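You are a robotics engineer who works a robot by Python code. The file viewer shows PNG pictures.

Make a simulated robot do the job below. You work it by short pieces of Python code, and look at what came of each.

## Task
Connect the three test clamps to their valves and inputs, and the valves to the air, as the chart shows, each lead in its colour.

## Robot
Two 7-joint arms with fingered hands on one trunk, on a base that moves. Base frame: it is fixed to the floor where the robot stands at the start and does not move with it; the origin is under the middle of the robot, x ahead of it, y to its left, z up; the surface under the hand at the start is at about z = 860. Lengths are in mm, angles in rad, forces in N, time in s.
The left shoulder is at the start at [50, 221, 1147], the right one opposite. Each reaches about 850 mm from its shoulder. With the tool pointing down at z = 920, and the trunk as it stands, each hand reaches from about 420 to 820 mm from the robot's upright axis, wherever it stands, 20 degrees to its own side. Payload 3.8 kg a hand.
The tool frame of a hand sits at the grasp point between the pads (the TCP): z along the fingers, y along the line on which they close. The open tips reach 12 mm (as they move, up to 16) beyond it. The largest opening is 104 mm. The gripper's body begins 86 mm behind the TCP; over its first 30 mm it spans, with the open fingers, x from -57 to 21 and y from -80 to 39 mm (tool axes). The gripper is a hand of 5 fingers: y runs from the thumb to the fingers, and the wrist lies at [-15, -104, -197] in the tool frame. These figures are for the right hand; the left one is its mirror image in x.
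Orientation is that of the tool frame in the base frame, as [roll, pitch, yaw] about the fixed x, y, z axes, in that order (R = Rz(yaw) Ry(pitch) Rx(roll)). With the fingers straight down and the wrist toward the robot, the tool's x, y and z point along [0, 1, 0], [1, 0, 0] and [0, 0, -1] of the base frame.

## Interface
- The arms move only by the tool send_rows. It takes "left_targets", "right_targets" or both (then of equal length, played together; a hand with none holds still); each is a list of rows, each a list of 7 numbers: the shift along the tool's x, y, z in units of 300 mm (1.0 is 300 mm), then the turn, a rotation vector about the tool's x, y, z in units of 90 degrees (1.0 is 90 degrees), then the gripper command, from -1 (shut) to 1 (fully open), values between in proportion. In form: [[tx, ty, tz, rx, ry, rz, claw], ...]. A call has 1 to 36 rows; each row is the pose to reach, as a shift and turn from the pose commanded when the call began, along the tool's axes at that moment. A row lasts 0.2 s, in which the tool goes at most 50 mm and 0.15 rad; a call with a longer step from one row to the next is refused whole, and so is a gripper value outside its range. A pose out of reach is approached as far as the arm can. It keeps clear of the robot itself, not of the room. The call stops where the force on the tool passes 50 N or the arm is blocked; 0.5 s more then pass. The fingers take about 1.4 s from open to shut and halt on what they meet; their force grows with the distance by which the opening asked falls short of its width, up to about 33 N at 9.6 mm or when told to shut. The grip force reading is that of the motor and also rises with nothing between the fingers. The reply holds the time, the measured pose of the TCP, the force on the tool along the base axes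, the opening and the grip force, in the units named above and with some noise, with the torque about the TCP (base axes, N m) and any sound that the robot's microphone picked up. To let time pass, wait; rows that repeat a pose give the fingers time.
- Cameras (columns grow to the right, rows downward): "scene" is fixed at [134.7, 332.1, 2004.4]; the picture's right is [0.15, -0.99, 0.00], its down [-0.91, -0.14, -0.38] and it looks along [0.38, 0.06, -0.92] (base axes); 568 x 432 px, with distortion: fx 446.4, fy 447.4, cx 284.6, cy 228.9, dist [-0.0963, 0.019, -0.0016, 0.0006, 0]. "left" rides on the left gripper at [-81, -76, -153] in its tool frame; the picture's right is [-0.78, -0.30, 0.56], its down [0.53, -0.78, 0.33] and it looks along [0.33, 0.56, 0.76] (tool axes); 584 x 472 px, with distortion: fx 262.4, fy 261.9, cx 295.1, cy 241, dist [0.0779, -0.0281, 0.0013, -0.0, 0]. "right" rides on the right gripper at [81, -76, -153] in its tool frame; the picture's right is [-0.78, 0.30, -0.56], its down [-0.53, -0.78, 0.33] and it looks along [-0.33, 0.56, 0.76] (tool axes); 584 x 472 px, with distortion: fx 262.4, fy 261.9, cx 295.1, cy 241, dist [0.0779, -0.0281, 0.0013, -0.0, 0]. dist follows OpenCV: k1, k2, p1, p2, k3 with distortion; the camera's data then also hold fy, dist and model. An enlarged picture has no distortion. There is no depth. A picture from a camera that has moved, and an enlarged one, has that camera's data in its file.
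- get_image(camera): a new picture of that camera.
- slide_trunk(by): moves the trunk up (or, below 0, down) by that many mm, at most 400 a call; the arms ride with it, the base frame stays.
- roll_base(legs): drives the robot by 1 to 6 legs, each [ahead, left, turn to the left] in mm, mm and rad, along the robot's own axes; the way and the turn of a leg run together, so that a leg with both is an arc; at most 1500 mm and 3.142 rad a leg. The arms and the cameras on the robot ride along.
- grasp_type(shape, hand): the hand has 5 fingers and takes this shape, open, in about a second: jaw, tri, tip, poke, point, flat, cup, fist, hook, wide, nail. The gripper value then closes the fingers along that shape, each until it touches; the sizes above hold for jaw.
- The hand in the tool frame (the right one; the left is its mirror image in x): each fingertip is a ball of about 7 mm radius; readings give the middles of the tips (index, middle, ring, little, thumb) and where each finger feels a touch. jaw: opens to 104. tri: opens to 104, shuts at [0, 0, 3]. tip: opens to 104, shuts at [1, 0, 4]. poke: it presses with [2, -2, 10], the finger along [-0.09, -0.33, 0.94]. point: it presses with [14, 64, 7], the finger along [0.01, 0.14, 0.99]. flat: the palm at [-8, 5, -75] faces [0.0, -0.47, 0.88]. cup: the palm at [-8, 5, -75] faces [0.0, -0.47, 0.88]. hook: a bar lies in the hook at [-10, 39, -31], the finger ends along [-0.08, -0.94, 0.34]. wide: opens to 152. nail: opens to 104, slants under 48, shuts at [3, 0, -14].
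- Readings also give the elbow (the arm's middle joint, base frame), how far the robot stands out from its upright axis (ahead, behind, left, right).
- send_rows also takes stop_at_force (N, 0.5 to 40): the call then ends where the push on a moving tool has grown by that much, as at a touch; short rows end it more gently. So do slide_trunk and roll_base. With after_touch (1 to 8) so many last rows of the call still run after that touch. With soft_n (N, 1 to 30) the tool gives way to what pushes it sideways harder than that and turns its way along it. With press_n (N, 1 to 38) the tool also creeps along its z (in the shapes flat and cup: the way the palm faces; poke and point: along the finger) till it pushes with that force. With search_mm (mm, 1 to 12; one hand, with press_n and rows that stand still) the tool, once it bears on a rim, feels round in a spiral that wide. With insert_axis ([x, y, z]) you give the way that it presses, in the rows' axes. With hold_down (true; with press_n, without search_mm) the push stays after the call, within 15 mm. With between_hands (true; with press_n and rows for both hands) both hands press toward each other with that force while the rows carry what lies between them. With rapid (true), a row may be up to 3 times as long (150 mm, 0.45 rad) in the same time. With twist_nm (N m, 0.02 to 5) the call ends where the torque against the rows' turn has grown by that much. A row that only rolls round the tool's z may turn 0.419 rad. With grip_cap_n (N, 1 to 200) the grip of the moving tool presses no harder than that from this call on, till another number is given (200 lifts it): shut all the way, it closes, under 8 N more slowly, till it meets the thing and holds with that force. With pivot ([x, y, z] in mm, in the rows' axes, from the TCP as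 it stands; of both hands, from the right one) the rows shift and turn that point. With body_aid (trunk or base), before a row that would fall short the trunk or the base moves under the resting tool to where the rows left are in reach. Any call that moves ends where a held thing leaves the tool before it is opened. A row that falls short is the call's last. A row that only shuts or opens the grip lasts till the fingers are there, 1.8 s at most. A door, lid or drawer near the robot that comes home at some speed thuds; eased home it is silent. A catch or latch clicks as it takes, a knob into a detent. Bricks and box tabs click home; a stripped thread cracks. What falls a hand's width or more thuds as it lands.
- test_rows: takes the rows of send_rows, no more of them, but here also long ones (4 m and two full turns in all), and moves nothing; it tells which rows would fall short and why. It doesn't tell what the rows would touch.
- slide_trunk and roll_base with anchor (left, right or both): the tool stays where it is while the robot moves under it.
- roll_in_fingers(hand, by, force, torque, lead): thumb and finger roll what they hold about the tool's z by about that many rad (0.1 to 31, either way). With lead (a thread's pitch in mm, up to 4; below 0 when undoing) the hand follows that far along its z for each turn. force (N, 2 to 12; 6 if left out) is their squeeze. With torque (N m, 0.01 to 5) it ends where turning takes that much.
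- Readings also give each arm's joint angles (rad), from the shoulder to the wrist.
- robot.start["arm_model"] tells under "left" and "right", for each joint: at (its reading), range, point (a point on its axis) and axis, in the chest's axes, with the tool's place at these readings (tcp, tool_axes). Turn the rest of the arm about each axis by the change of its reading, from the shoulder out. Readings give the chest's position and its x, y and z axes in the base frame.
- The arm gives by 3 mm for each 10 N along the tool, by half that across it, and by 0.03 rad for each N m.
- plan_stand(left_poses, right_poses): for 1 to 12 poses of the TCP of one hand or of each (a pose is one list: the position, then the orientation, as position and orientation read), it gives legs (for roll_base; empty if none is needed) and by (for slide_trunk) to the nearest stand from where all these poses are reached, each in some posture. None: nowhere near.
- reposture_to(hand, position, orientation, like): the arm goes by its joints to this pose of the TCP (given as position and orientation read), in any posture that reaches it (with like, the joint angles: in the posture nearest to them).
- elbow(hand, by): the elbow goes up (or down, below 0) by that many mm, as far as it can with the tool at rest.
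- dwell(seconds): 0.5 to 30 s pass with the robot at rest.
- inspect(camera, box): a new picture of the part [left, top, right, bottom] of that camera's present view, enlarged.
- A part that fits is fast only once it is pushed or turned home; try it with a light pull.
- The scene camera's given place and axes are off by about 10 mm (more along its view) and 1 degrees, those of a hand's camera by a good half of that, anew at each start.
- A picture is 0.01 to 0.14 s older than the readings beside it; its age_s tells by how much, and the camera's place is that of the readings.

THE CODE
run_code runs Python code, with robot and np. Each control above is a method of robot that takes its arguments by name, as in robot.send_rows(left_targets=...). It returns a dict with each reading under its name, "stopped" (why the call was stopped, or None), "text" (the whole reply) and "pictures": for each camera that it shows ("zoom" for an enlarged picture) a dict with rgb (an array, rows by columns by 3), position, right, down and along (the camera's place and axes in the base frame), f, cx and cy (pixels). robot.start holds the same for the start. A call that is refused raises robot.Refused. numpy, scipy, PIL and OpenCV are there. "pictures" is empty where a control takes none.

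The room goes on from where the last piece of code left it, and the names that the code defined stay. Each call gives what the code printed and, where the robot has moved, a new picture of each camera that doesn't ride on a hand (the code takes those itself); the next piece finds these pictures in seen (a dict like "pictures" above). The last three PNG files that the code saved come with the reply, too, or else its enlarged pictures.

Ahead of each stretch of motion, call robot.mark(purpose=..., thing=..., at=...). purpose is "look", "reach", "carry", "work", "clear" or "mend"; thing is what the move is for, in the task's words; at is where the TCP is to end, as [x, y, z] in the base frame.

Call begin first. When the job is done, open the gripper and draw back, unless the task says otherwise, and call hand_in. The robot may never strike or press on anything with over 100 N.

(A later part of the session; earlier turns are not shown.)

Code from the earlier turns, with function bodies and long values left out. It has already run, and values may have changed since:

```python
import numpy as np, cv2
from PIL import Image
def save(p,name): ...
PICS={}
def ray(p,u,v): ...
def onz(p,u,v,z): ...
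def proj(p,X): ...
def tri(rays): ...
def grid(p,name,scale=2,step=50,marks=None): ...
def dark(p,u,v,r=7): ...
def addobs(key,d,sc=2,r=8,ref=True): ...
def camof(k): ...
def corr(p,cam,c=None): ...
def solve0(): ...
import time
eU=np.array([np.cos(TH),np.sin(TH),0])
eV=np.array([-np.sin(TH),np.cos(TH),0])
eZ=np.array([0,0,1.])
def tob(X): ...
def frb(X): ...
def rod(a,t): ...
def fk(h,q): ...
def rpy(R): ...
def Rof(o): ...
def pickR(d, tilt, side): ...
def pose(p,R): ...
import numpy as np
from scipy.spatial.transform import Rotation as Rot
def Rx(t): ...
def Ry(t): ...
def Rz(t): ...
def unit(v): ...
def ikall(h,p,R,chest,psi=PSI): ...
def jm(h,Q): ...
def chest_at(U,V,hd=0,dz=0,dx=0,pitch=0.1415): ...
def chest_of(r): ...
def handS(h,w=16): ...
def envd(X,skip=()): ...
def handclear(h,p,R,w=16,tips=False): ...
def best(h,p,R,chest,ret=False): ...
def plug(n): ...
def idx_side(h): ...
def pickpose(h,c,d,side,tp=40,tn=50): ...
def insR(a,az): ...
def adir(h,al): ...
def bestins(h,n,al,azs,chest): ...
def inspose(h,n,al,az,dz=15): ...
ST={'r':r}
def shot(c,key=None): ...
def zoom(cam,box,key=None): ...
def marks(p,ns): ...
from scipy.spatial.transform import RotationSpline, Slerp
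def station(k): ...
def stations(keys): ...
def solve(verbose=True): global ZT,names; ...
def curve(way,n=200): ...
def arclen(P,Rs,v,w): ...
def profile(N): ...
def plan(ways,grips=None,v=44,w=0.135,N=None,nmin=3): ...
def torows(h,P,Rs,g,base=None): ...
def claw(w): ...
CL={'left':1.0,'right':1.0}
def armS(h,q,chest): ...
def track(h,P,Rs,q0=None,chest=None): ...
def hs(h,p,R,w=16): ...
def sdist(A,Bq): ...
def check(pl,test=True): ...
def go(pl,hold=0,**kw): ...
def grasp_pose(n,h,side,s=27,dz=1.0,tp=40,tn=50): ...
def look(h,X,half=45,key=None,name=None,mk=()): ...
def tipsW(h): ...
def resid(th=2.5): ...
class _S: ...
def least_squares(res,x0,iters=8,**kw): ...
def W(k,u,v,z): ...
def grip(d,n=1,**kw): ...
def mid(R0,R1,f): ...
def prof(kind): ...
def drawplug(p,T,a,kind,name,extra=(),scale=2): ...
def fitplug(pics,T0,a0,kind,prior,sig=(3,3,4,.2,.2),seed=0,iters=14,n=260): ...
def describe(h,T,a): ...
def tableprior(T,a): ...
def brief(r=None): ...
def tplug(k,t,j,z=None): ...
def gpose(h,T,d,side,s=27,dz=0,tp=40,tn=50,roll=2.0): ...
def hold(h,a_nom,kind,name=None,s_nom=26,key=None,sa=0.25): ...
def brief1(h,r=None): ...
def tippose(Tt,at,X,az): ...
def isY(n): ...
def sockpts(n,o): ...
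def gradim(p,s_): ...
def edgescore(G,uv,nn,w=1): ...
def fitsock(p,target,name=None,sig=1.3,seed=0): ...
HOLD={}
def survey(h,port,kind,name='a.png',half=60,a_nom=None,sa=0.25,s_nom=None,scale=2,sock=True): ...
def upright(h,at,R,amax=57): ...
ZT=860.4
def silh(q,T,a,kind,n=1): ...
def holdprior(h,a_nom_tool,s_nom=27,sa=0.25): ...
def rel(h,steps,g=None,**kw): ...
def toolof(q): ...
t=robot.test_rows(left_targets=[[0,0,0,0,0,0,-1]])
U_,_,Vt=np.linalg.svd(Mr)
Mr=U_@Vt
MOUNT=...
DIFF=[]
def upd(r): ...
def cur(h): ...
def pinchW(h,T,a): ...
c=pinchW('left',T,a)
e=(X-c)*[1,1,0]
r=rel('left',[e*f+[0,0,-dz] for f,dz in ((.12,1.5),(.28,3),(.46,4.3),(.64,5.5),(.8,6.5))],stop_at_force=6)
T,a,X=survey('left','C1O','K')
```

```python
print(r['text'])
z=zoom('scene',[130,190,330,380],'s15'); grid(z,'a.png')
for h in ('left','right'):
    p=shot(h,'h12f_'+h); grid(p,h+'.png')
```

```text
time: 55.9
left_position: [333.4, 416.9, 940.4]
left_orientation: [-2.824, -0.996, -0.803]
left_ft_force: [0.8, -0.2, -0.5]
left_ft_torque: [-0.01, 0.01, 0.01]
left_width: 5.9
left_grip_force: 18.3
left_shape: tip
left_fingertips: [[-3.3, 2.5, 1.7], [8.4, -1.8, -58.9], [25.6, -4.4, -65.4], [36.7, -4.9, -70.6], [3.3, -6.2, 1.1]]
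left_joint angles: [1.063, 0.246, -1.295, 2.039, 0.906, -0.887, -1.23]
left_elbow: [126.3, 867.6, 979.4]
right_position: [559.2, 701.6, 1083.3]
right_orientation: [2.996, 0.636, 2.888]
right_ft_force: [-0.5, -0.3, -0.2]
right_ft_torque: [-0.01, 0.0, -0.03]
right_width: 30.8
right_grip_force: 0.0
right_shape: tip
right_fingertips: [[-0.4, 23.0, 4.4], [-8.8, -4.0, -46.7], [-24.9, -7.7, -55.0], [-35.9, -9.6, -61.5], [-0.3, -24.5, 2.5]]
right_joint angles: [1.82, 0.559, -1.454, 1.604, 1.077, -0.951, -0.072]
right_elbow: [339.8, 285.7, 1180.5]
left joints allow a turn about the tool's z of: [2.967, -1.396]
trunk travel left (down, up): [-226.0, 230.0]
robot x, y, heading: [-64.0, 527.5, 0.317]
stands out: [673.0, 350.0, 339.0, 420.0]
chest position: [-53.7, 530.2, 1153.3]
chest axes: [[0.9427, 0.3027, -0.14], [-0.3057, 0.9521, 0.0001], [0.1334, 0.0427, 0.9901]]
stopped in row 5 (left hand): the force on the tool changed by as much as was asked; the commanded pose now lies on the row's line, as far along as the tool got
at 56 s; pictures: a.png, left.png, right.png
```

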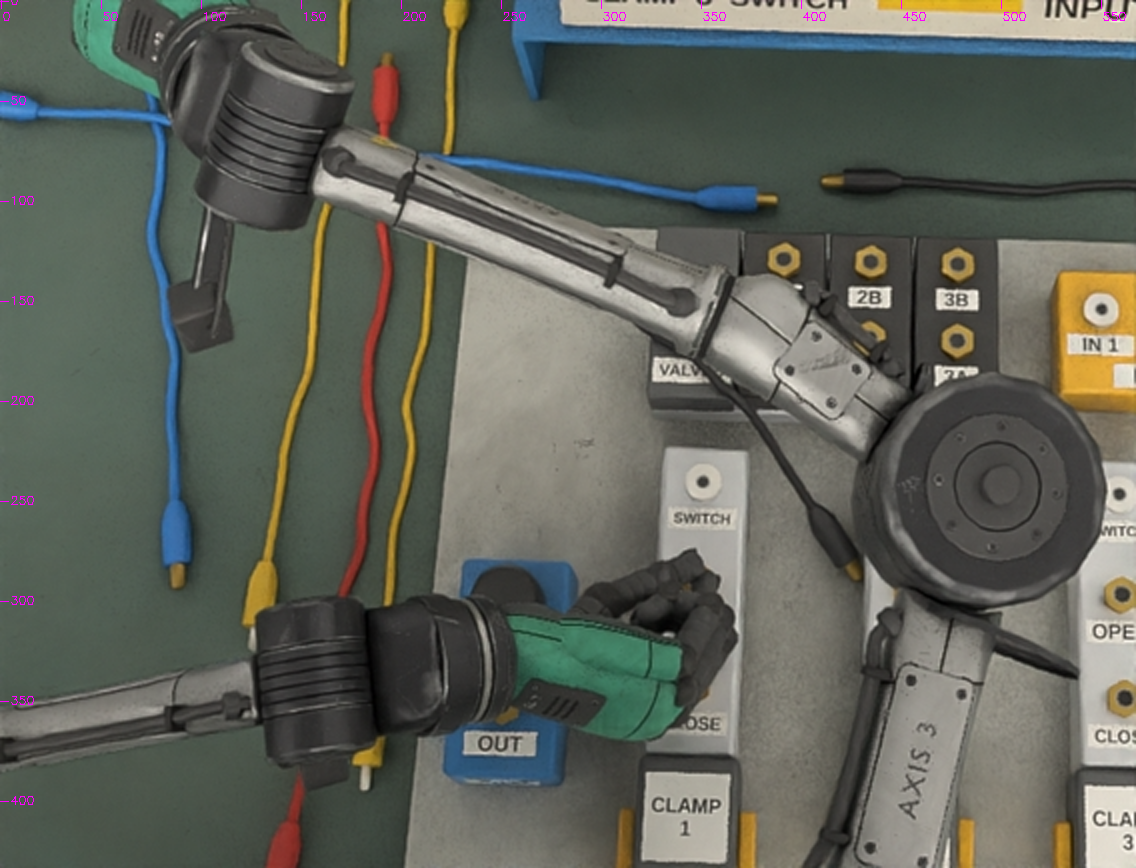

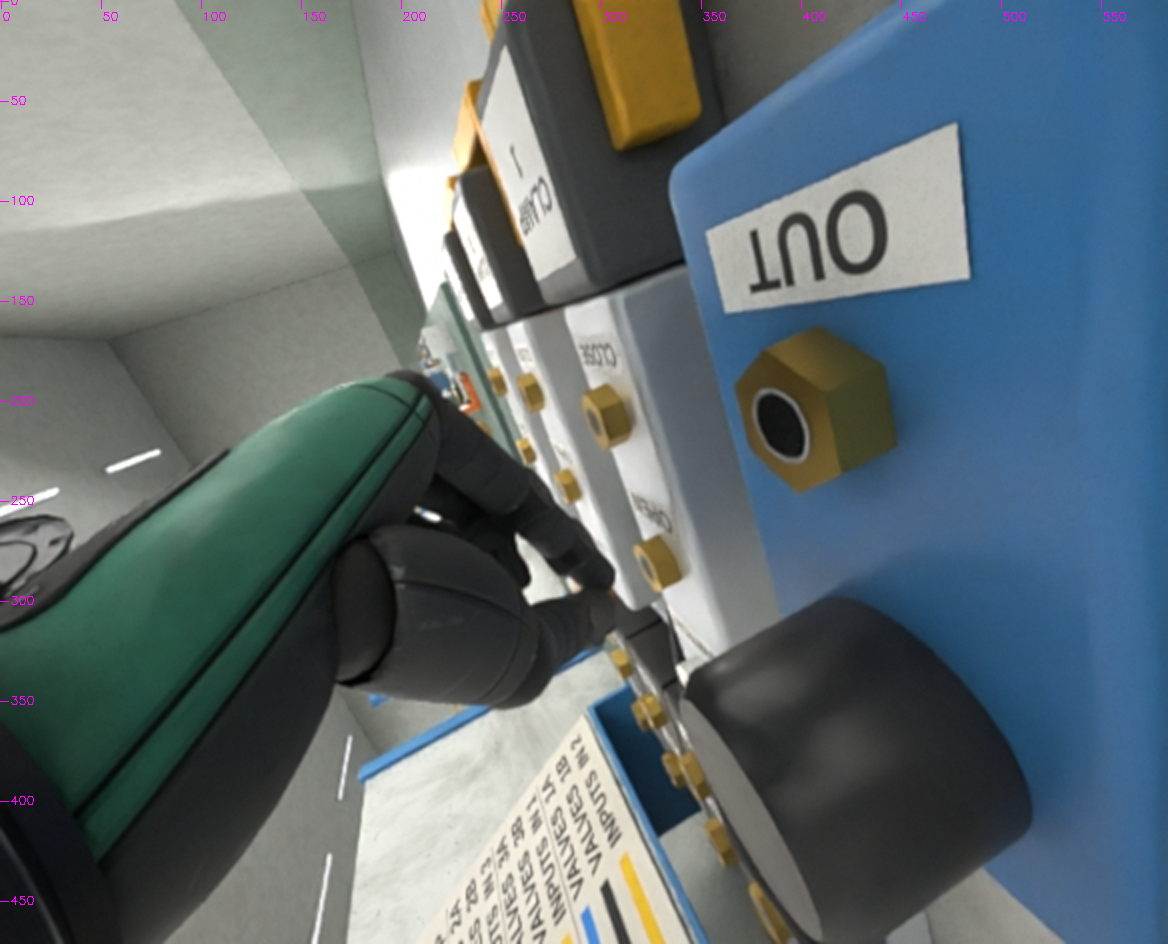

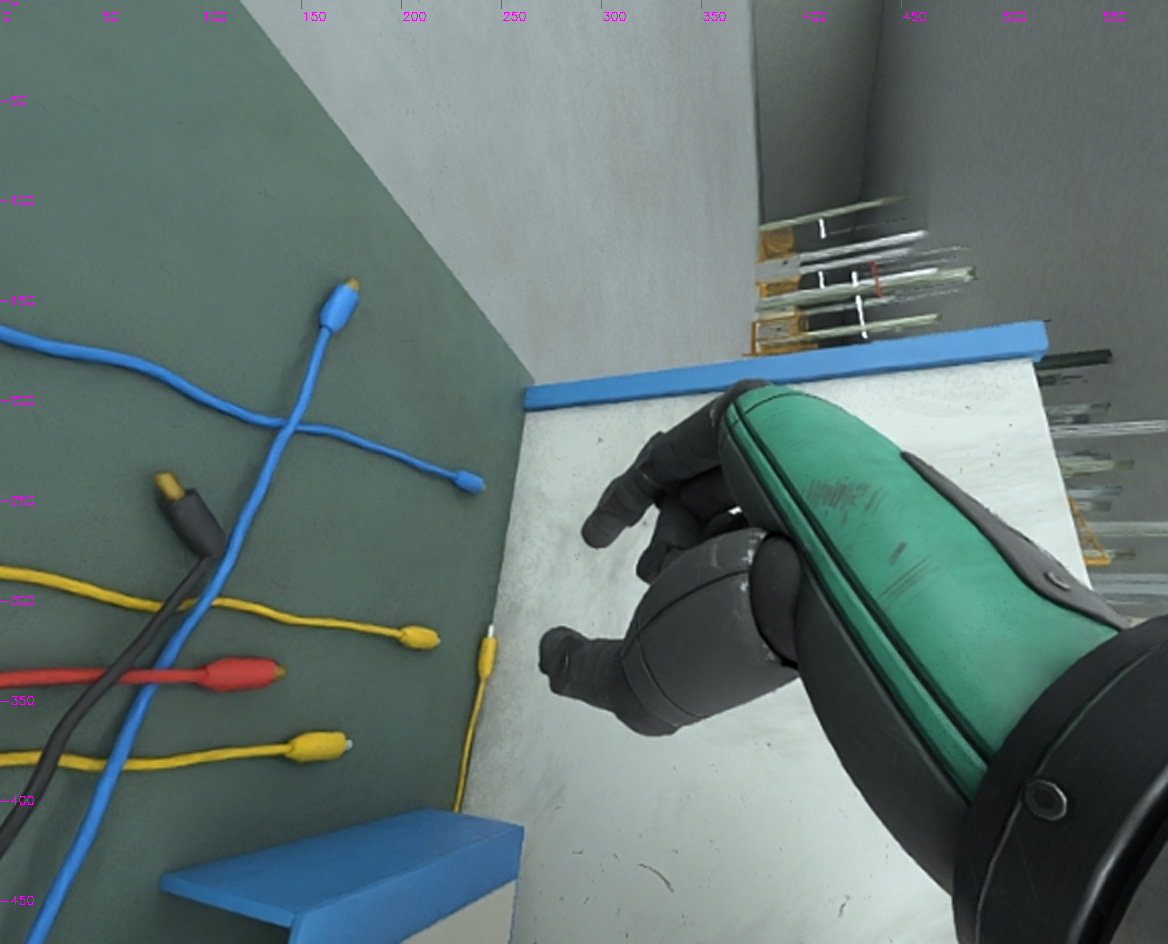

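```python
z=look('right',frb([630,670,870]),60,'h13_right','a.png')
T=W('h12f_right',162,476,ZT+8); J=W('h12f_right',212,553,ZT+8); print(tob(T),tob(J))
T1,a1,sc,sd=fitplug([z],T,T-J,'K',tableprior,sig=(1.5,1.5,2,.06,.05)); print(tob(T1),tob(a1).round(2).tolist(),sc); drawplug(z,T1,a1,'K','a.png')
print([tob(W('h12f_right',u,v,ZT+7)) for u,v in ((290,425),(260,490),(230,555),(200,607))],[tob(W('h12f_right',u,v,ZT+3)) for u,v in ((100,590),(160,605),(130,370),(220,410))])
```

```text
[618.3 673.9 868.4] [653.4 645.4 868.4]
[617.7 675.2 867.6] [-0.78, 0.62, -0.02] 37.24868936665778
[array([670.6, 730. , 867.4]), array([666.6, 685.8, 867.4]), array([663.4, 647. , 867.4]), array([658.3, 618.8, 867.4])] [array([617. , 619.2, 863.4]), array([642.6, 617.1, 863.4]), array([591.6, 716.8, 863.4]), array([633.7, 719.6, 863.4])]
at 56 s; pictures: a.png
```

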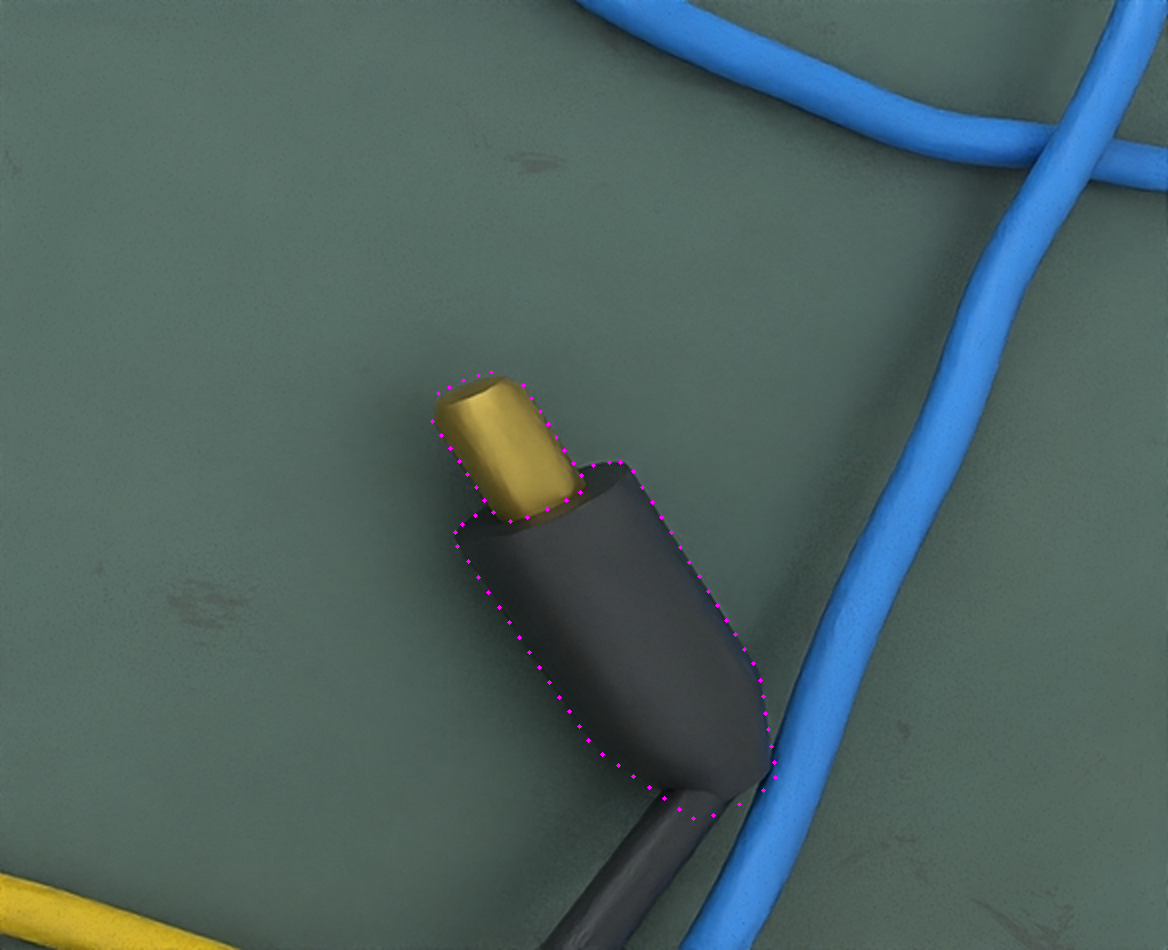

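```python
FARP=(T1.copy(),a1.copy())
robot.mark(purpose='mend',thing='black lead',at=(T1-a1*25).round().tolist())
p,R=cur('left'); RLg=insR(adir('left',50),140)
pl=plan({'left':[(p+[0,0,25],R),(frb([375,375,1010]),RLg)]},{'left':claw(30)},v=25); check(pl,False); r=go(pl)
r=upd(robot.grasp_type(shape='tri',hand='left')); CL['left']=1.0; print(r['left_fingertips'])
r=upd(robot.grasp_type(shape='nail',hand='right')); CL['right']=1.0; print(r['right_fingertips'])
d=unit(a1*[1,1,0]); c=T1-d*24; RN=pickR(d,0,-1); print(tob(RN[:,0]),tob(RN[:,1]))
pN=np.r_[c[:2],ZT+35]
pl=plan({'right':[(pN,RN)]},{'right':claw(26)},v=30); check(pl)
```

```text
left N 6 clear 0 (17.4, 'clamp', [-0.0, 15.0, 3.0]) track (0.05, 0.46, 60) [1.16, 0.19, -1.13, 1.99, 1.25, -1.02, -1.19]
arm-arm 5 58
left err [ 0.8 -1.3 -0.4] 0.01
t 58.1 stopped None [] chest [-54.0, 530.1, 1153.3]
  left bench [ 373.7  373.9 1009.3] F [0.3, -0.5, -0.6] w 26.4 g 0.0 q [1.17, 0.18, -1.13, 1.98, 1.25, -1.03, -1.18] 
     tips [0.5, 21.0, 4.2] [-0.5, -22.8, 3.1] touch []
  right bench [ 639.8  628.6 1083.5] F [-1.1, -0.9, -0.8] w 30.8 g 0.1 q [1.82, 0.56, -1.45, 1.6, 1.08, -0.95, -0.07] 
     tips [-0.4, 23.0, 4.4] [-0.3, -24.5, 2.5] touch []
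[[-8.4, 56.0, 4.2], [8.6, 54.1, 4.0], [25.1, -7.3, -55.9], [36.6, -7.8, -61.0], [0.0, -57.7, 2.1]]
[[-0.2, 55.1, 3.4], [-8.8, -4.0, -46.7], [-24.9, -7.7, -55.0], [-35.9, -9.6, -61.5], [0.5, -59.8, 2.3]]
[-0.8  0.6  0. ] [0.6 0.8 0. ]
right N 9 clear 8 (49.9, 'table', [2.0, 32.63636363636363, -24.0]) track (0.07, 0.74, 90) [1.6, 0.34, -1.56, 1.15, 1.41, -0.86, 0.13]
arm-arm 8 12
every row is in reach
right fingertips at the last pose, as now bent (base frame): [[581.0, 779.0, 895.0], [558.0, 724.0, 945.0], [570.0, 713.0, 953.0], [579.0, 705.0, 960.0], [522.0, 682.0, 896.0]]
at 60 s; pictures: scene
```

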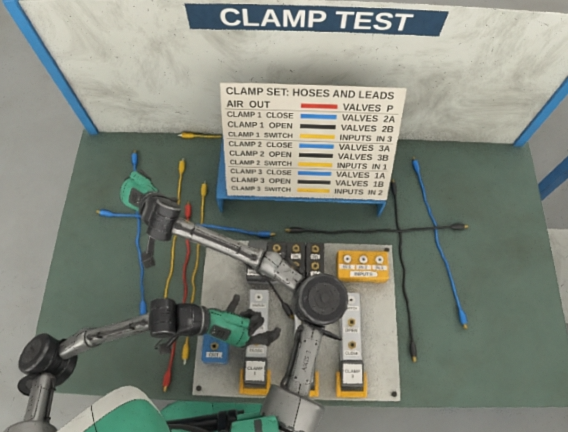

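```python
pl=plan({'right':[(pN,RN)],'left':[(frb([345,385,1010]),insR(adir('left',50),148))]},{'right':claw(26),'left':claw(44)},v=30); check(pl)
r=go(pl); print(r['right_fingertips'],r['left_fingertips'])
z=look('right',(c+cur('right')[0])/2,65,'h14_right'); T1,a1,sc,sd=fitplug([z],*FARP,'K',tableprior,sig=(1.5,1.5,2,.06,.05)); describe('right',T1,a1); drawplug(z,T1,a1,'K','a.png',tipsW('right')[[0,4]])
z=look('left',cur('left')[0],70,'h14_left','b.png',list(tipsW('left')[[0,1,4]]))
```

```text
left N 9 clear 2 (63.1, 'knob', [-0.0, -44.71428571428572, 3.0]) track (0.05, 0.34, 60) [1.12, 0.21, -1.16, 2.17, 0.99, -1.07, -0.9]
right N 9 clear 8 (49.9, 'table', [2.0, 32.63636363636363, -24.0]) track (0.07, 0.74, 90) [1.6, 0.34, -1.56, 1.15, 1.41, -0.86, 0.13]
arm-arm 8 22
every row is in reach
left fingertips at the last pose, as now bent (base frame): [[271.0, 373.0, 1002.0], [279.0, 366.0, 1015.0], [276.0, 440.0, 1065.0], [278.0, 439.0, 1077.0], [323.0, 476.0, 1009.0]]
right fingertips at the last pose, as now bent (base frame): [[581.0, 779.0, 895.0], [558.0, 724.0, 945.0], [570.0, 713.0, 953.0], [579.0, 705.0, 960.0], [522.0, 682.0, 896.0]]
right err [ 1.6  0.4 -2.4] 0.005
left err [-1.7  0.4 -0.1] 0.005
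t 64.4 stopped None [] chest [-54.5, 530.7, 1155.2]
  left bench [ 346.6  382.7 1009.6] F [-0.2, -0.4, -0.1] w 43.2 g 0.0 q [1.13, 0.21, -1.17, 2.16, 0.98, -1.06, -0.88] 
     tips [-8.1, 29.3, 4.3] [0.2, -30.1, 2.4] touch []
  right bench [635.9 660.5 897.9] F [0.7, 0.1, 0.4] w 26.6 g 0.1 q [1.52, 0.33, -1.42, 1.16, 1.3, -0.93, 0.12] 
     tips [1.9, 18.2, -14.1] [1.6, -21.0, -15.7] touch []
[[1.9, 18.2, -14.1], [-8.1, -3.4, -46.7], [-24.9, -7.7, -55.0], [-35.9, -8.0, -61.7], [1.6, -21.0, -15.7]] [[-8.1, 29.3, 4.3], [8.6, 29.5, 3.7], [25.1, -7.3, -55.9], [36.3, -8.3, -62.5], [0.2, -30.1, 2.4]]
right tip(tool) [21.2 -0.9 29.6] alpha 91.6 ay -1.5 pinch s 18.2 off [ 1.3  1.  45. ] tip(bench) [617.7 672.6 868.1] tilt 91.6
at 64 s; pictures: scene, a.png, b.png
```

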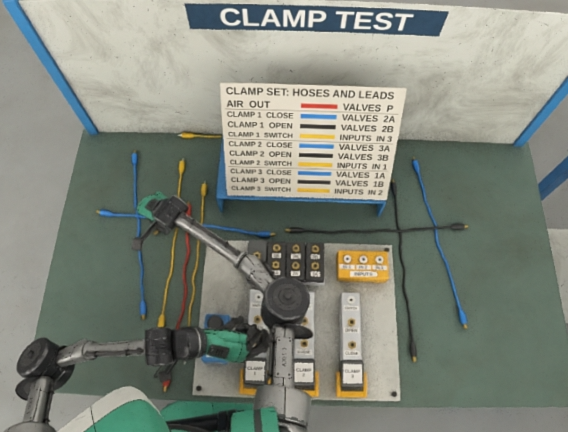

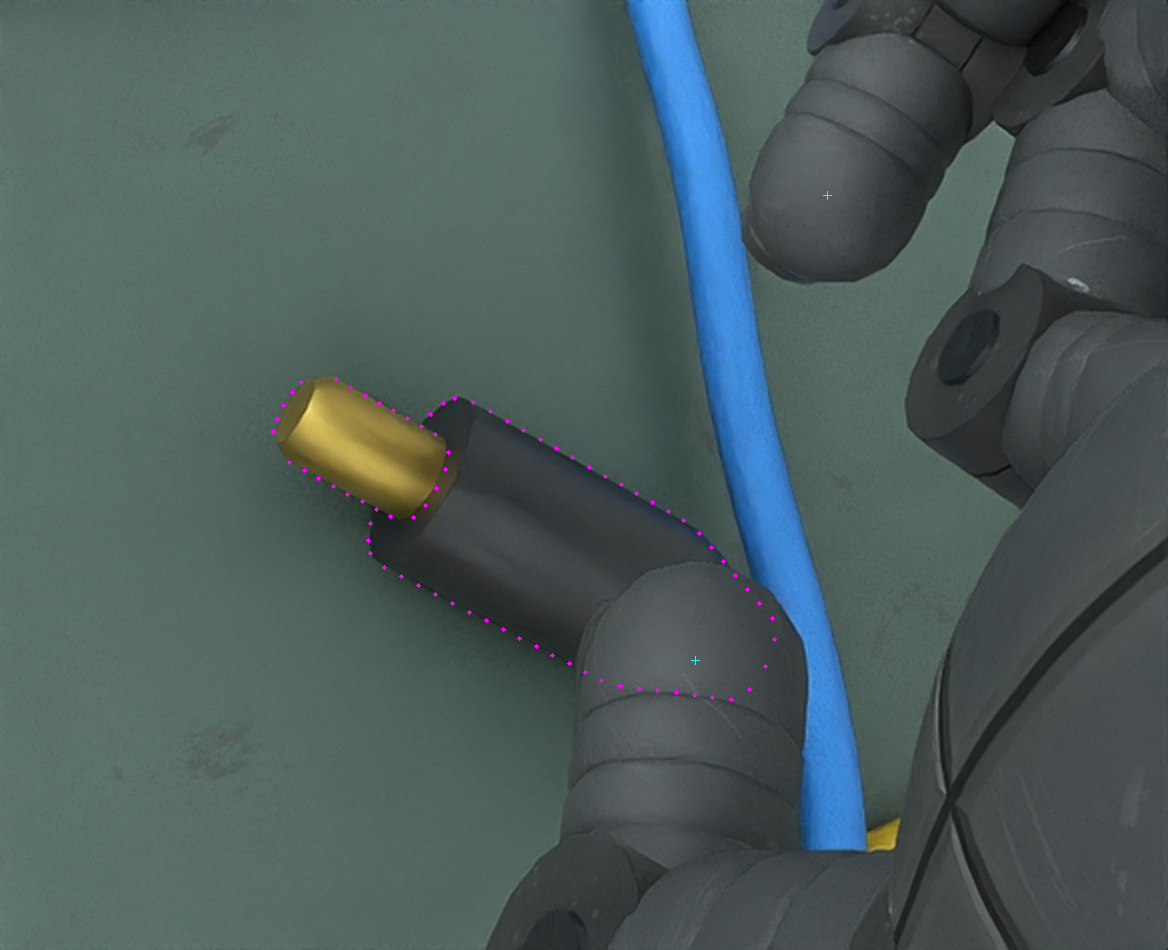

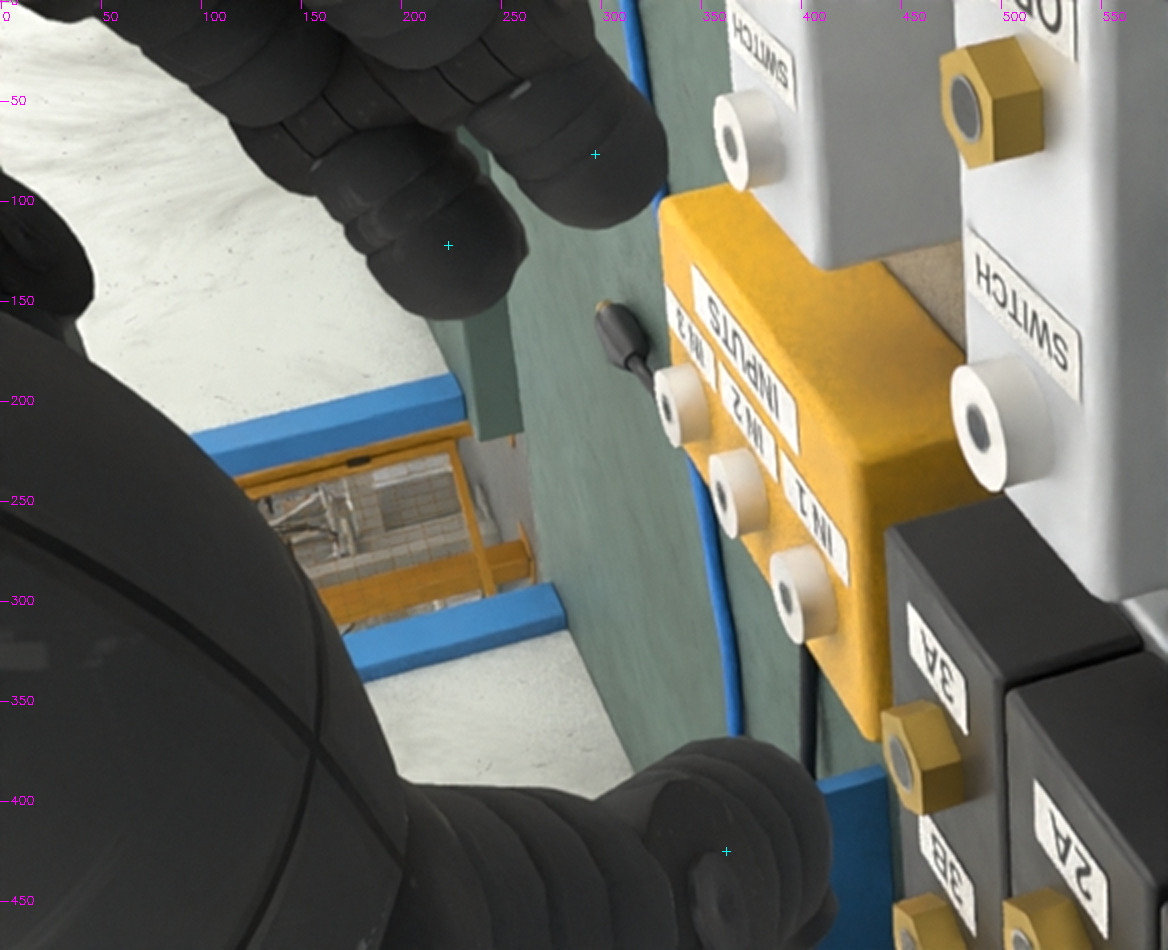

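```python
p,R=cur('right'); m=tipsW('right')[[0,4]].mean(0); d=unit(a1*[1,1,0]); c=T1-d*26; c[2]=ZT+10; e=c-m; print(tob(e))
r=rel('right',[e*[f,f,g] for f,g in ((.5,.2),(1,.45),(1,.7),(1,.9),(1,1))])
r=upd(robot.send_rows(right_targets=[[0,0,0,0,0,0,CL['right']]]*3,press_n=3)); brief1('right'); print(tipsW('right')[[0,4]])
z=look('right',c,60,'h15_right'); T1,a1,sc,sd=fitplug([z],T1,a1,'K',tableprior,sig=(1.5,1.5,2,.06,.05)); describe('right',T1,a1); drawplug(z,T1,a1,'K','a.png',tipsW('right')[[0,4]])
r=upd(robot.send_rows(right_targets=[[0,0,0,0,0,0,-1]],press_n=3,grip_cap_n=12)); CL['right']=-1; brief1('right')
r=rel('right',[[0,0,4],[0,0,9],[0,0,14]])
def hold(h,a_nom,kind,name=None,s_nom=26,key=None,sa=0.25,half=60):
    m=tipsW(h)[[0,4]].mean(0); z=look(h,m,half,key); T0,a0,pr=holdprior(h,a_nom,s_nom,sa); T,a,sc,sd=fitplug([z],T0,a0,kind,pr); print('score %.0f'%sc,end=' '); HOLD[h]=describe(h,T,a)
    if name: drawplug(z,T,a,kind,name,tipsW(h)[[0,4]])
    return HOLD[h]
hold('right',np.array([1,0,0.]),'K','b.png')
```

```text
[  6.   -3.  -42.2]
t 65.8 None [] right [643.6 655.9 855.4] F [-1.6, -0.3, 1.2] w 26.2 g 0.0 tips [2.0, 19.6, -13.8] [1.6, -21.0, -15.7] touch []
   moved [  8.9  -3.5 -43.9]
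t 66.8 None [] right [642.2 656.2 854.1] F [-0.2, -0.2, 1.9] w 26.3 g 0.0 tips [2.0, 19.6, -13.8] [1.6, -21.0, -15.7] touch []
[[567.2 746.8 867.4]
 [546.4 711.9 869.1]]
right tip(tool) [ 30.5  -1.6 -14.5] alpha 91.2 ay -1.2 pinch s 28.7 off [ 0.  -0.4  0.8] tip(bench) [617.9 673.6 868. ] tilt 91.1
t 68.6 None [] right [642.5 655.9 854.9] F [1.5, 0.7, 3.6] w 11.3 g 11.7 tips [3.4, 12.4, -13.8] [2.9, -12.8, -15.8] touch [[4.4, 7.8, -13.6], [2.0, -7.6, -16.9]]
t 69.6 None [] right [642.7 655.2 866.8] F [0.0, 0.5, 0.2] w 11.0 g 12.0 tips [3.4, 12.4, -13.8] [2.9, -12.8, -15.8] touch [[4.0, 7.9, -14.3], [2.5, -7.7, -15.3]]
   moved [-0.4 -1.5 11.5]
score 46 right tip(tool) [ 34.2   0.3 -13.3] alpha 91.4 ay 0.6 pinch s 31.0 off [0.1 0.2 2.2] tip(bench) [616.  676.5 878.7] tilt 91.5
at 70 s; pictures: scene, a.png, b.png
```

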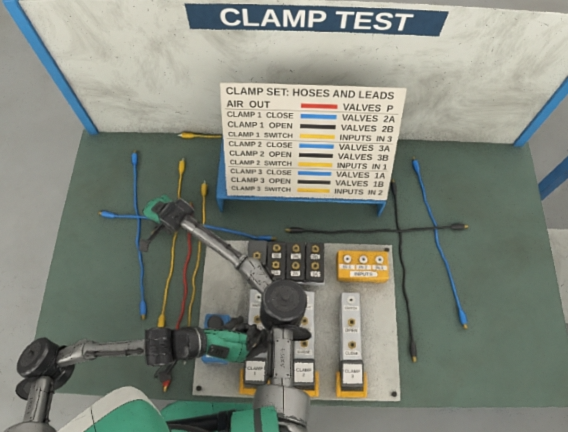

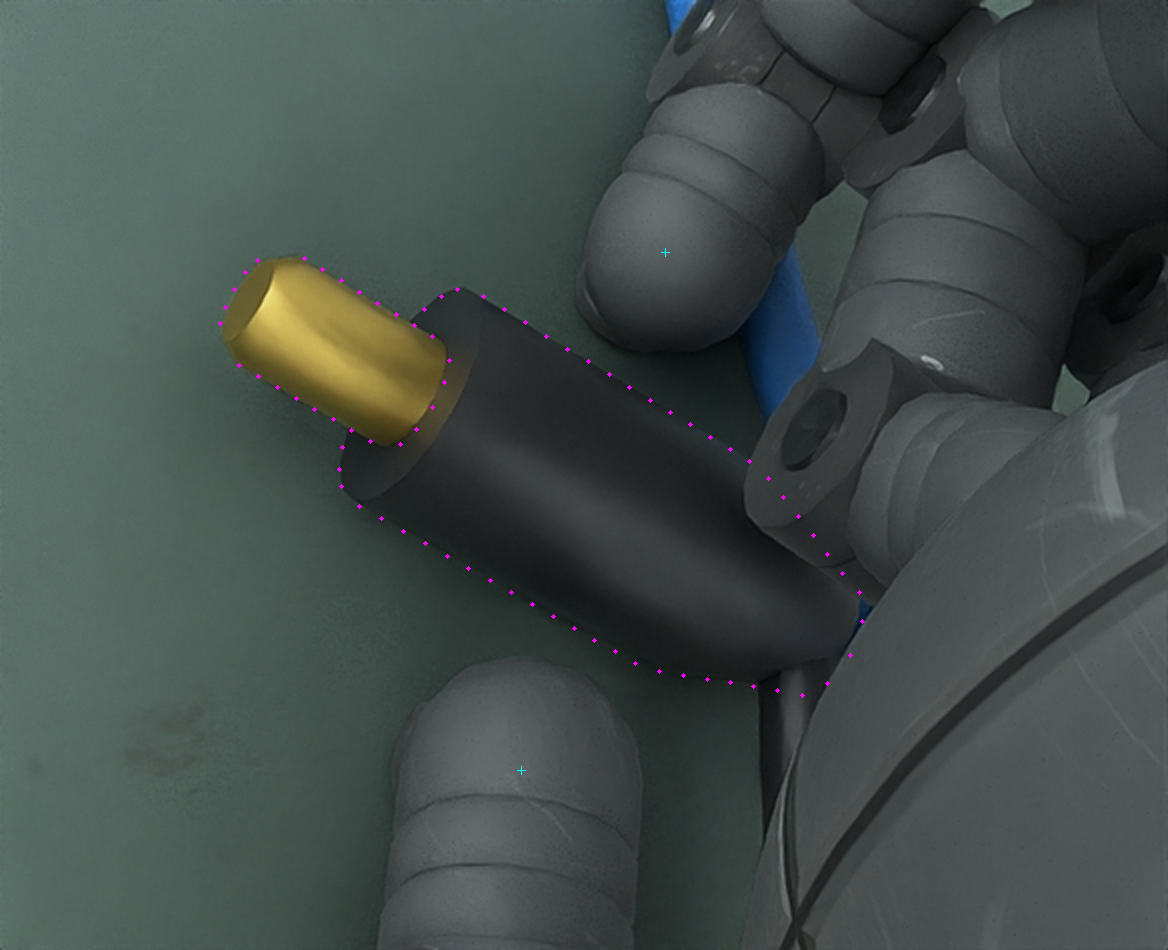

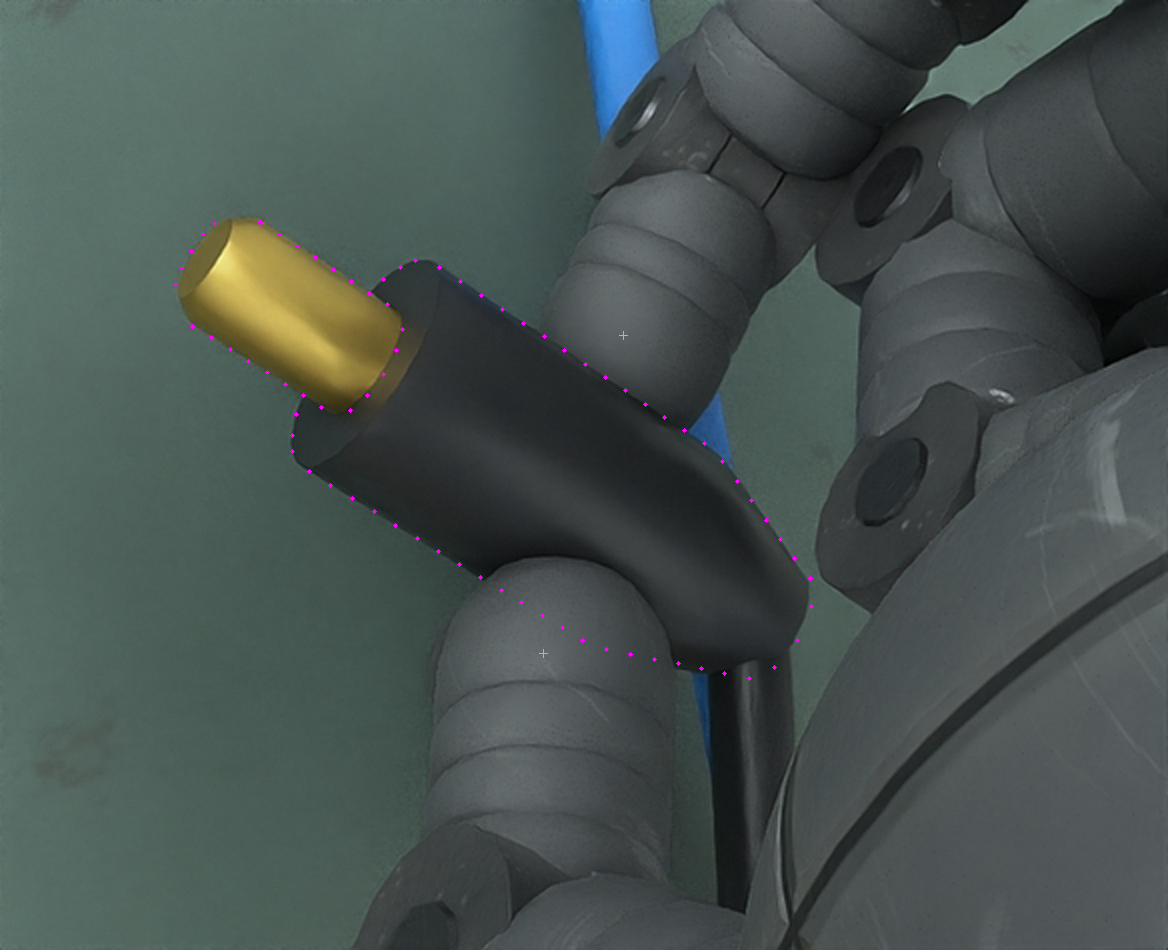

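```python
CMD={h:cur(h) for h in ('left','right')}
def resync(h): CMD[h]=cur(h)
def plan(ways,grips=None,v=44,w=0.135,N=None,nmin=3):
    C={h:curve([CMD[h]]+list(ways[h]),400) for h in ways}; S={h:arclen(*C[h],v,w) for h in ways}
    need=max(s[-1] for s in S.values())
    if N is None:
        N=nmin
        while profile(N)[1]<need: N+=1
    f=profile(N)[0]; out={}
    for h in ways:
        u=np.interp(f*S[h][-1],S[h],np.arange(400)); P,Rs=C[h]
        PP=np.stack([np.interp(u,np.arange(400),P[:,i]) for i in range(3)],1); RR=Slerp(np.arange(400),Rs)(np.clip(u,0,399))
        g1=(grips or {}).get(h,CL[h]); g=CL[h]+(g1-CL[h])*np.minimum(1,(np.arange(N)+1)/max(1,0.7*N))
        out[h]=(PP,RR,g)
    return out
def torows(h,P,Rs,g,base=None):
    p0,R0=base or CMD[h]
    return np.c_[(P-p0)@R0/300,(Rot.from_matrix(R0).inv()*Rs).as_rotvec()/(np.pi/2),g].tolist()
def go(pl,hold=0,quiet=False,**kw):
    N=len(next(iter(pl.values()))[0])
    if hold: pl={h:(np.r_[P,[P[-1]]*hold],Rot.concatenate([Rs]+[Rs[-1:]]*hold),np.r_[g,[g[-1]]*hold]) for h,(P,Rs,g) in pl.items()}; N+=hold
    for s in range(0,N,36):
        sl=slice(s,min(N,s+36))
        r=upd(robot.send_rows(**{h+'_targets':torows(h,pl[h][0][sl],pl[h][1][sl],pl[h][2][sl]) for h in pl},**kw))
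        for h in pl:
            CL[h]=float(pl[h][2][sl][-1]); CMD[h]=(pl[h][0][sl][-1].copy(),pl[h][1][sl][-1].as_matrix())
            if r['stopped'] or 'press_n' in kw or np.linalg.norm(CMD[h][0]-cur(h)[0])>4: resync(h)
        if r['stopped']: break
    extra=[l for l in r['text'].split('\n') if ':' not in l[:40] or 'short' in l]
    if extra: print(extra)
    for h in pl:
        p,R=cur(h); print('err',tob(pl[h][0][-1]-p),round(float(Rot.from_matrix(R.T@pl[h][1][-1].as_matrix()).magnitude()),3),end=' '); brief1(h)
    return r
def rel(h,steps,g=None,**kw):
    p0=cur(h)[0]; p,R=CMD[h]; P=p+np.array(steps,float); n=len(P)
    r=go({h:(P,Rot.from_matrix([R]*n),np.full(n,CL[h] if g is None else g))},**kw); print('   moved',tob(cur(h)[0]-p0)); return r
def azv(az): return eU*np.cos(np.radians(az))+eV*np.sin(np.radians(az))
def frame(x=None,y=None,z=None):
    if x is None: x=np.cross(y,z)
    if y is None: y=np.cross(z,x)
    if z is None: z=np.cross(x,y)
    return np.stack([unit(x),unit(y),unit(z)],1)
Tn,dn,Jn=tplug('s15',(858,578),(815,508),876)
p0,R0=CMD['right']
for th in (50,70,90):
    Rtop=frame(x=eZ,z=azv(th)); cen=Jn*[1,1,0]-Rtop@[3,0,-15]*[1,1,0]
    way=[(p0+frb([-10,-15,60]),mid(R0,Rtop,0.05)),(frb([560,540,1090]),mid(R0,Rtop,0.45)),(frb([470,400,1240]),mid(R0,Rtop,0.85)),(cen+[0,0,1310],Rtop),(cen+[0,0,1400],Rtop)]
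    pl=plan({'right':way},v=36); print(th); check(pl)
```

```text
plug [396.5 288.1 876. ] [435.8 313.5 876. ] len 46.8 az -147
50
right N 23 clear 0 (28.2, 'table', [1.0, -32.0, -25.0]) track ('noik', 13) None
arm-arm 11 78
right hand would fall short: row 14, 15, 16, 17, 18, 19, 20, 21 (row 14: joint 4 at its end (1 is at the shoulder); short by 4.0 mm and 0.017 rad; another posture of the arm reaches the last pose; with body_aid the robot looks for a place from which the rows are in reach)
right fingertips at the last pose, as now bent (base frame): [[404.0, 357.0, 1405.0], [367.0, 327.0, 1392.0], [362.0, 323.0, 1376.0], [359.0, 320.0, 1364.0], [382.0, 369.0, 1404.0]]
70
right N 22 clear 0 (28.4, 'table', [1.0, -32.0, -25.0]) track (1.37, 0.06, 48) [2.19, 1.79, -1.11, 2.21, 1.8, -0.81, 1.82]
arm-arm 0 19
every row is in reach
right fingertips at the last pose, as now bent (base frame): [[405.0, 361.0, 1405.0], [381.0, 321.0, 1392.0], [378.0, 314.0, 1376.0], [376.0, 311.0, 1364.0], [380.0, 365.0, 1404.0]]
90
right N 22 clear 0 (28.4, 'table', [1.0, -32.0, -25.0]) track (0.85, 0.3, 36) [0.28, 1.36, 0.83, 1.99, 2.14, -0.99, 1.39]
arm-arm 0 12
every row is in reach
right fingertips at the last pose, as now bent (base frame): [[405.0, 365.0, 1405.0], [396.0, 319.0, 1392.0], [395.0, 312.0, 1376.0], [395.0, 308.0, 1364.0], [380.0, 360.0, 1404.0]]
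at 70 s; pictures: scene
```

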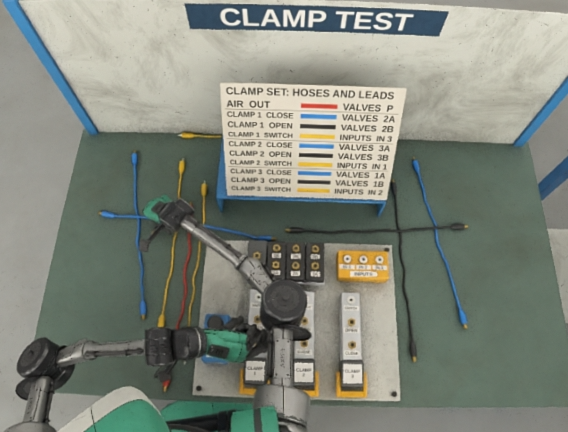

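```python
Rtop=frame(x=eZ,z=azv(85)); cen=Jn*[1,1,0]-Rtop@[3,0,-15]*[1,1,0]
way=[(p0+frb([-10,-15,60]),mid(R0,Rtop,0.05)),(frb([560,540,1090]),mid(R0,Rtop,0.45)),(frb([470,400,1230]),mid(R0,Rtop,0.85)),(cen+[0,0,1300],Rtop),(cen+[0,0,1445],Rtop)]
pl=plan({'right':way},v=32); check(pl)
robot.mark(purpose='mend',thing='black lead',at=way[-1][0].round().tolist())
r=go(pl); print(r['right_joint angles'],tob(r['right_elbow']))
ims=[]
for i in range(8):
    rr=robot.get_image(camera='left'); ims.append(rr['pictures']['left']['rgb'][150:400,200:450]); time.sleep(0.05)
Image.fromarray(np.vstack([np.hstack(ims[:4]),np.hstack(ims[4:])])).save('a.png')
hold('right',HOLD['right'][1],'K','b.png',s_nom=31)
```

```text
right N 26 clear 0 (27.4, 'table', [1.0, -32.0, -25.0]) track (1.02, 0.23, 39) [0.18, 1.51, 0.96, 1.93, 2.12, -0.95, 1.49]
arm-arm 0 12
every row is in reach
right fingertips at the last pose, as now bent (base frame): [[405.0, 364.0, 1450.0], [392.0, 319.0, 1437.0], [391.0, 312.0, 1421.0], [390.0, 308.0, 1409.0], [380.0, 362.0, 1449.0]]
["right joints allow a turn about the tool's z of: [1.92, -0.698]"]
err [ 2.   1.5 -1.8] 0.006 t 75.2 None [] right [ 434.7  328.2 1446.5] F [0.3, -0.1, -0.5] w 10.8 g 11.6 tips [3.4, 12.4, -13.8] [2.9, -12.8, -15.8] touch [[3.5, 8.0, -14.1], [2.4, -8.8, -14.9]]
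[1.789, 1.646, -0.688, 1.925, 2.224, -0.883, 1.442] [ 139.4   36.8 1171.3]
score 54 right tip(tool) [ 34.3   0.3 -12.5] alpha 90.4 ay 0.8 pinch s 31.1 off [0.  0.1 2.5] tip(bench) [ 434.1  314.4 1481. ] tilt 179.3
at 77 s; pictures: scene, a.png, b.png
```

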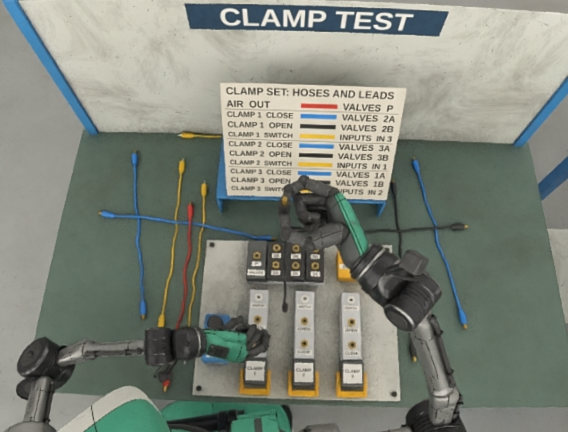

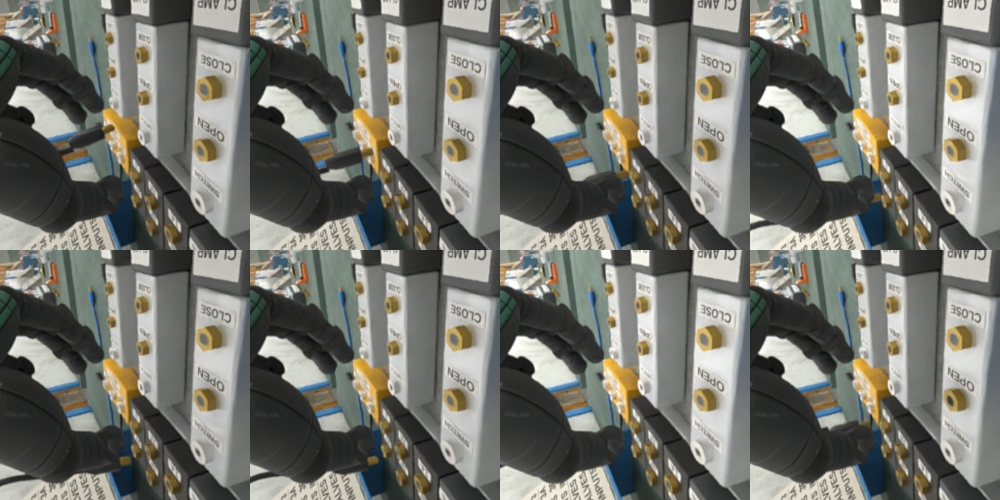

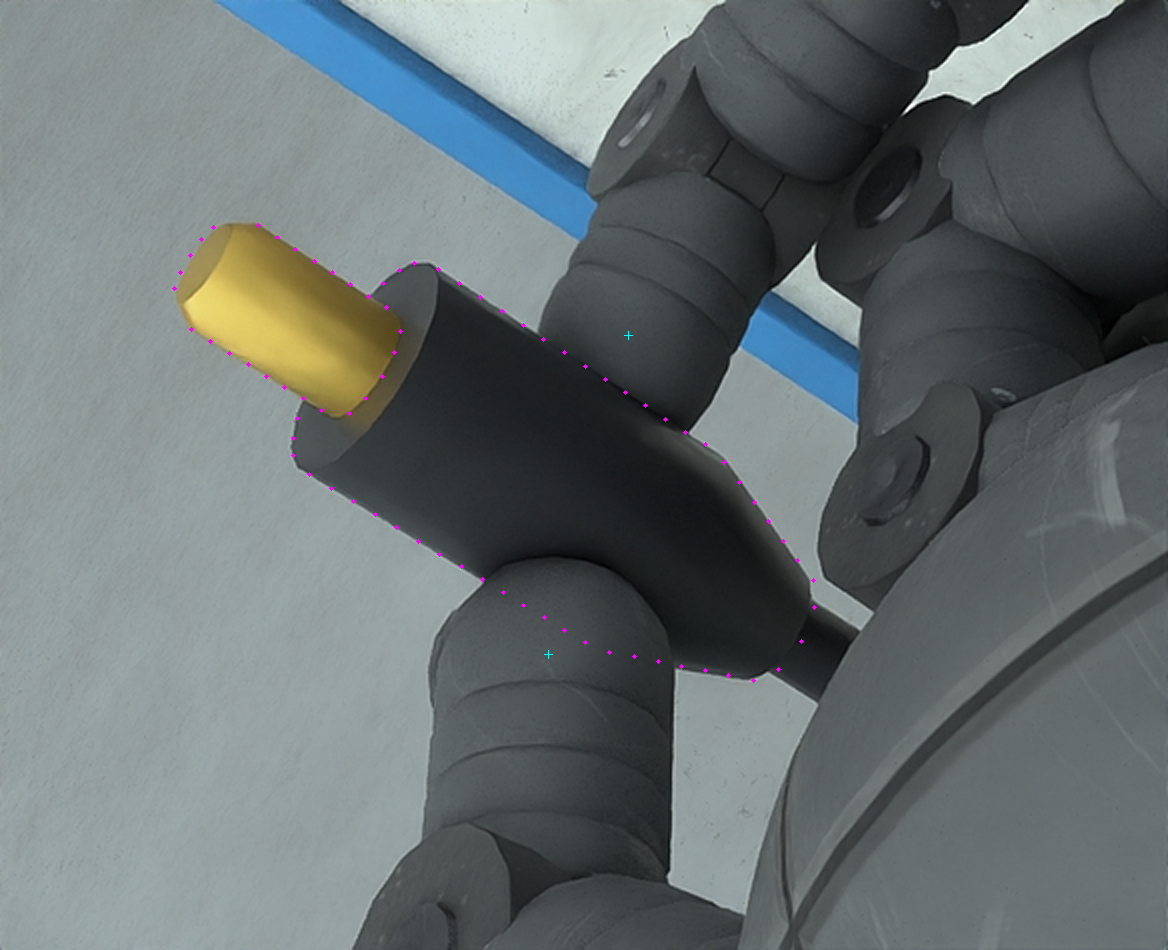

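```python
def swing(h,X,n=8,half=45,name='a.png'):
    p=shot(h); u,v=proj(corr(p,h),X)[0].astype(int); ims=[]; ts=[]
    for i in range(n):
        rr=robot.get_image(camera=h); im=rr['pictures'][h]['rgb'][max(0,v-half):v+half,max(0,u-half):u+half]; ims.append(cv2.resize(np.ascontiguousarray(im),(270,270),interpolation=cv2.INTER_CUBIC)); time.sleep(0.06)
    Image.fromarray(np.vstack([np.hstack(ims[:n//2]),np.hstack(ims[n//2:])])).save(name)
Xh=frb([434,314,985])
r=upd(robot.dwell(seconds=2)); print(r['time']); swing('left',Xh); swing('scene',Xh,half=22,name='b.png')
```

```text
81.8
at 84 s; pictures: scene, a.png, b.png
```

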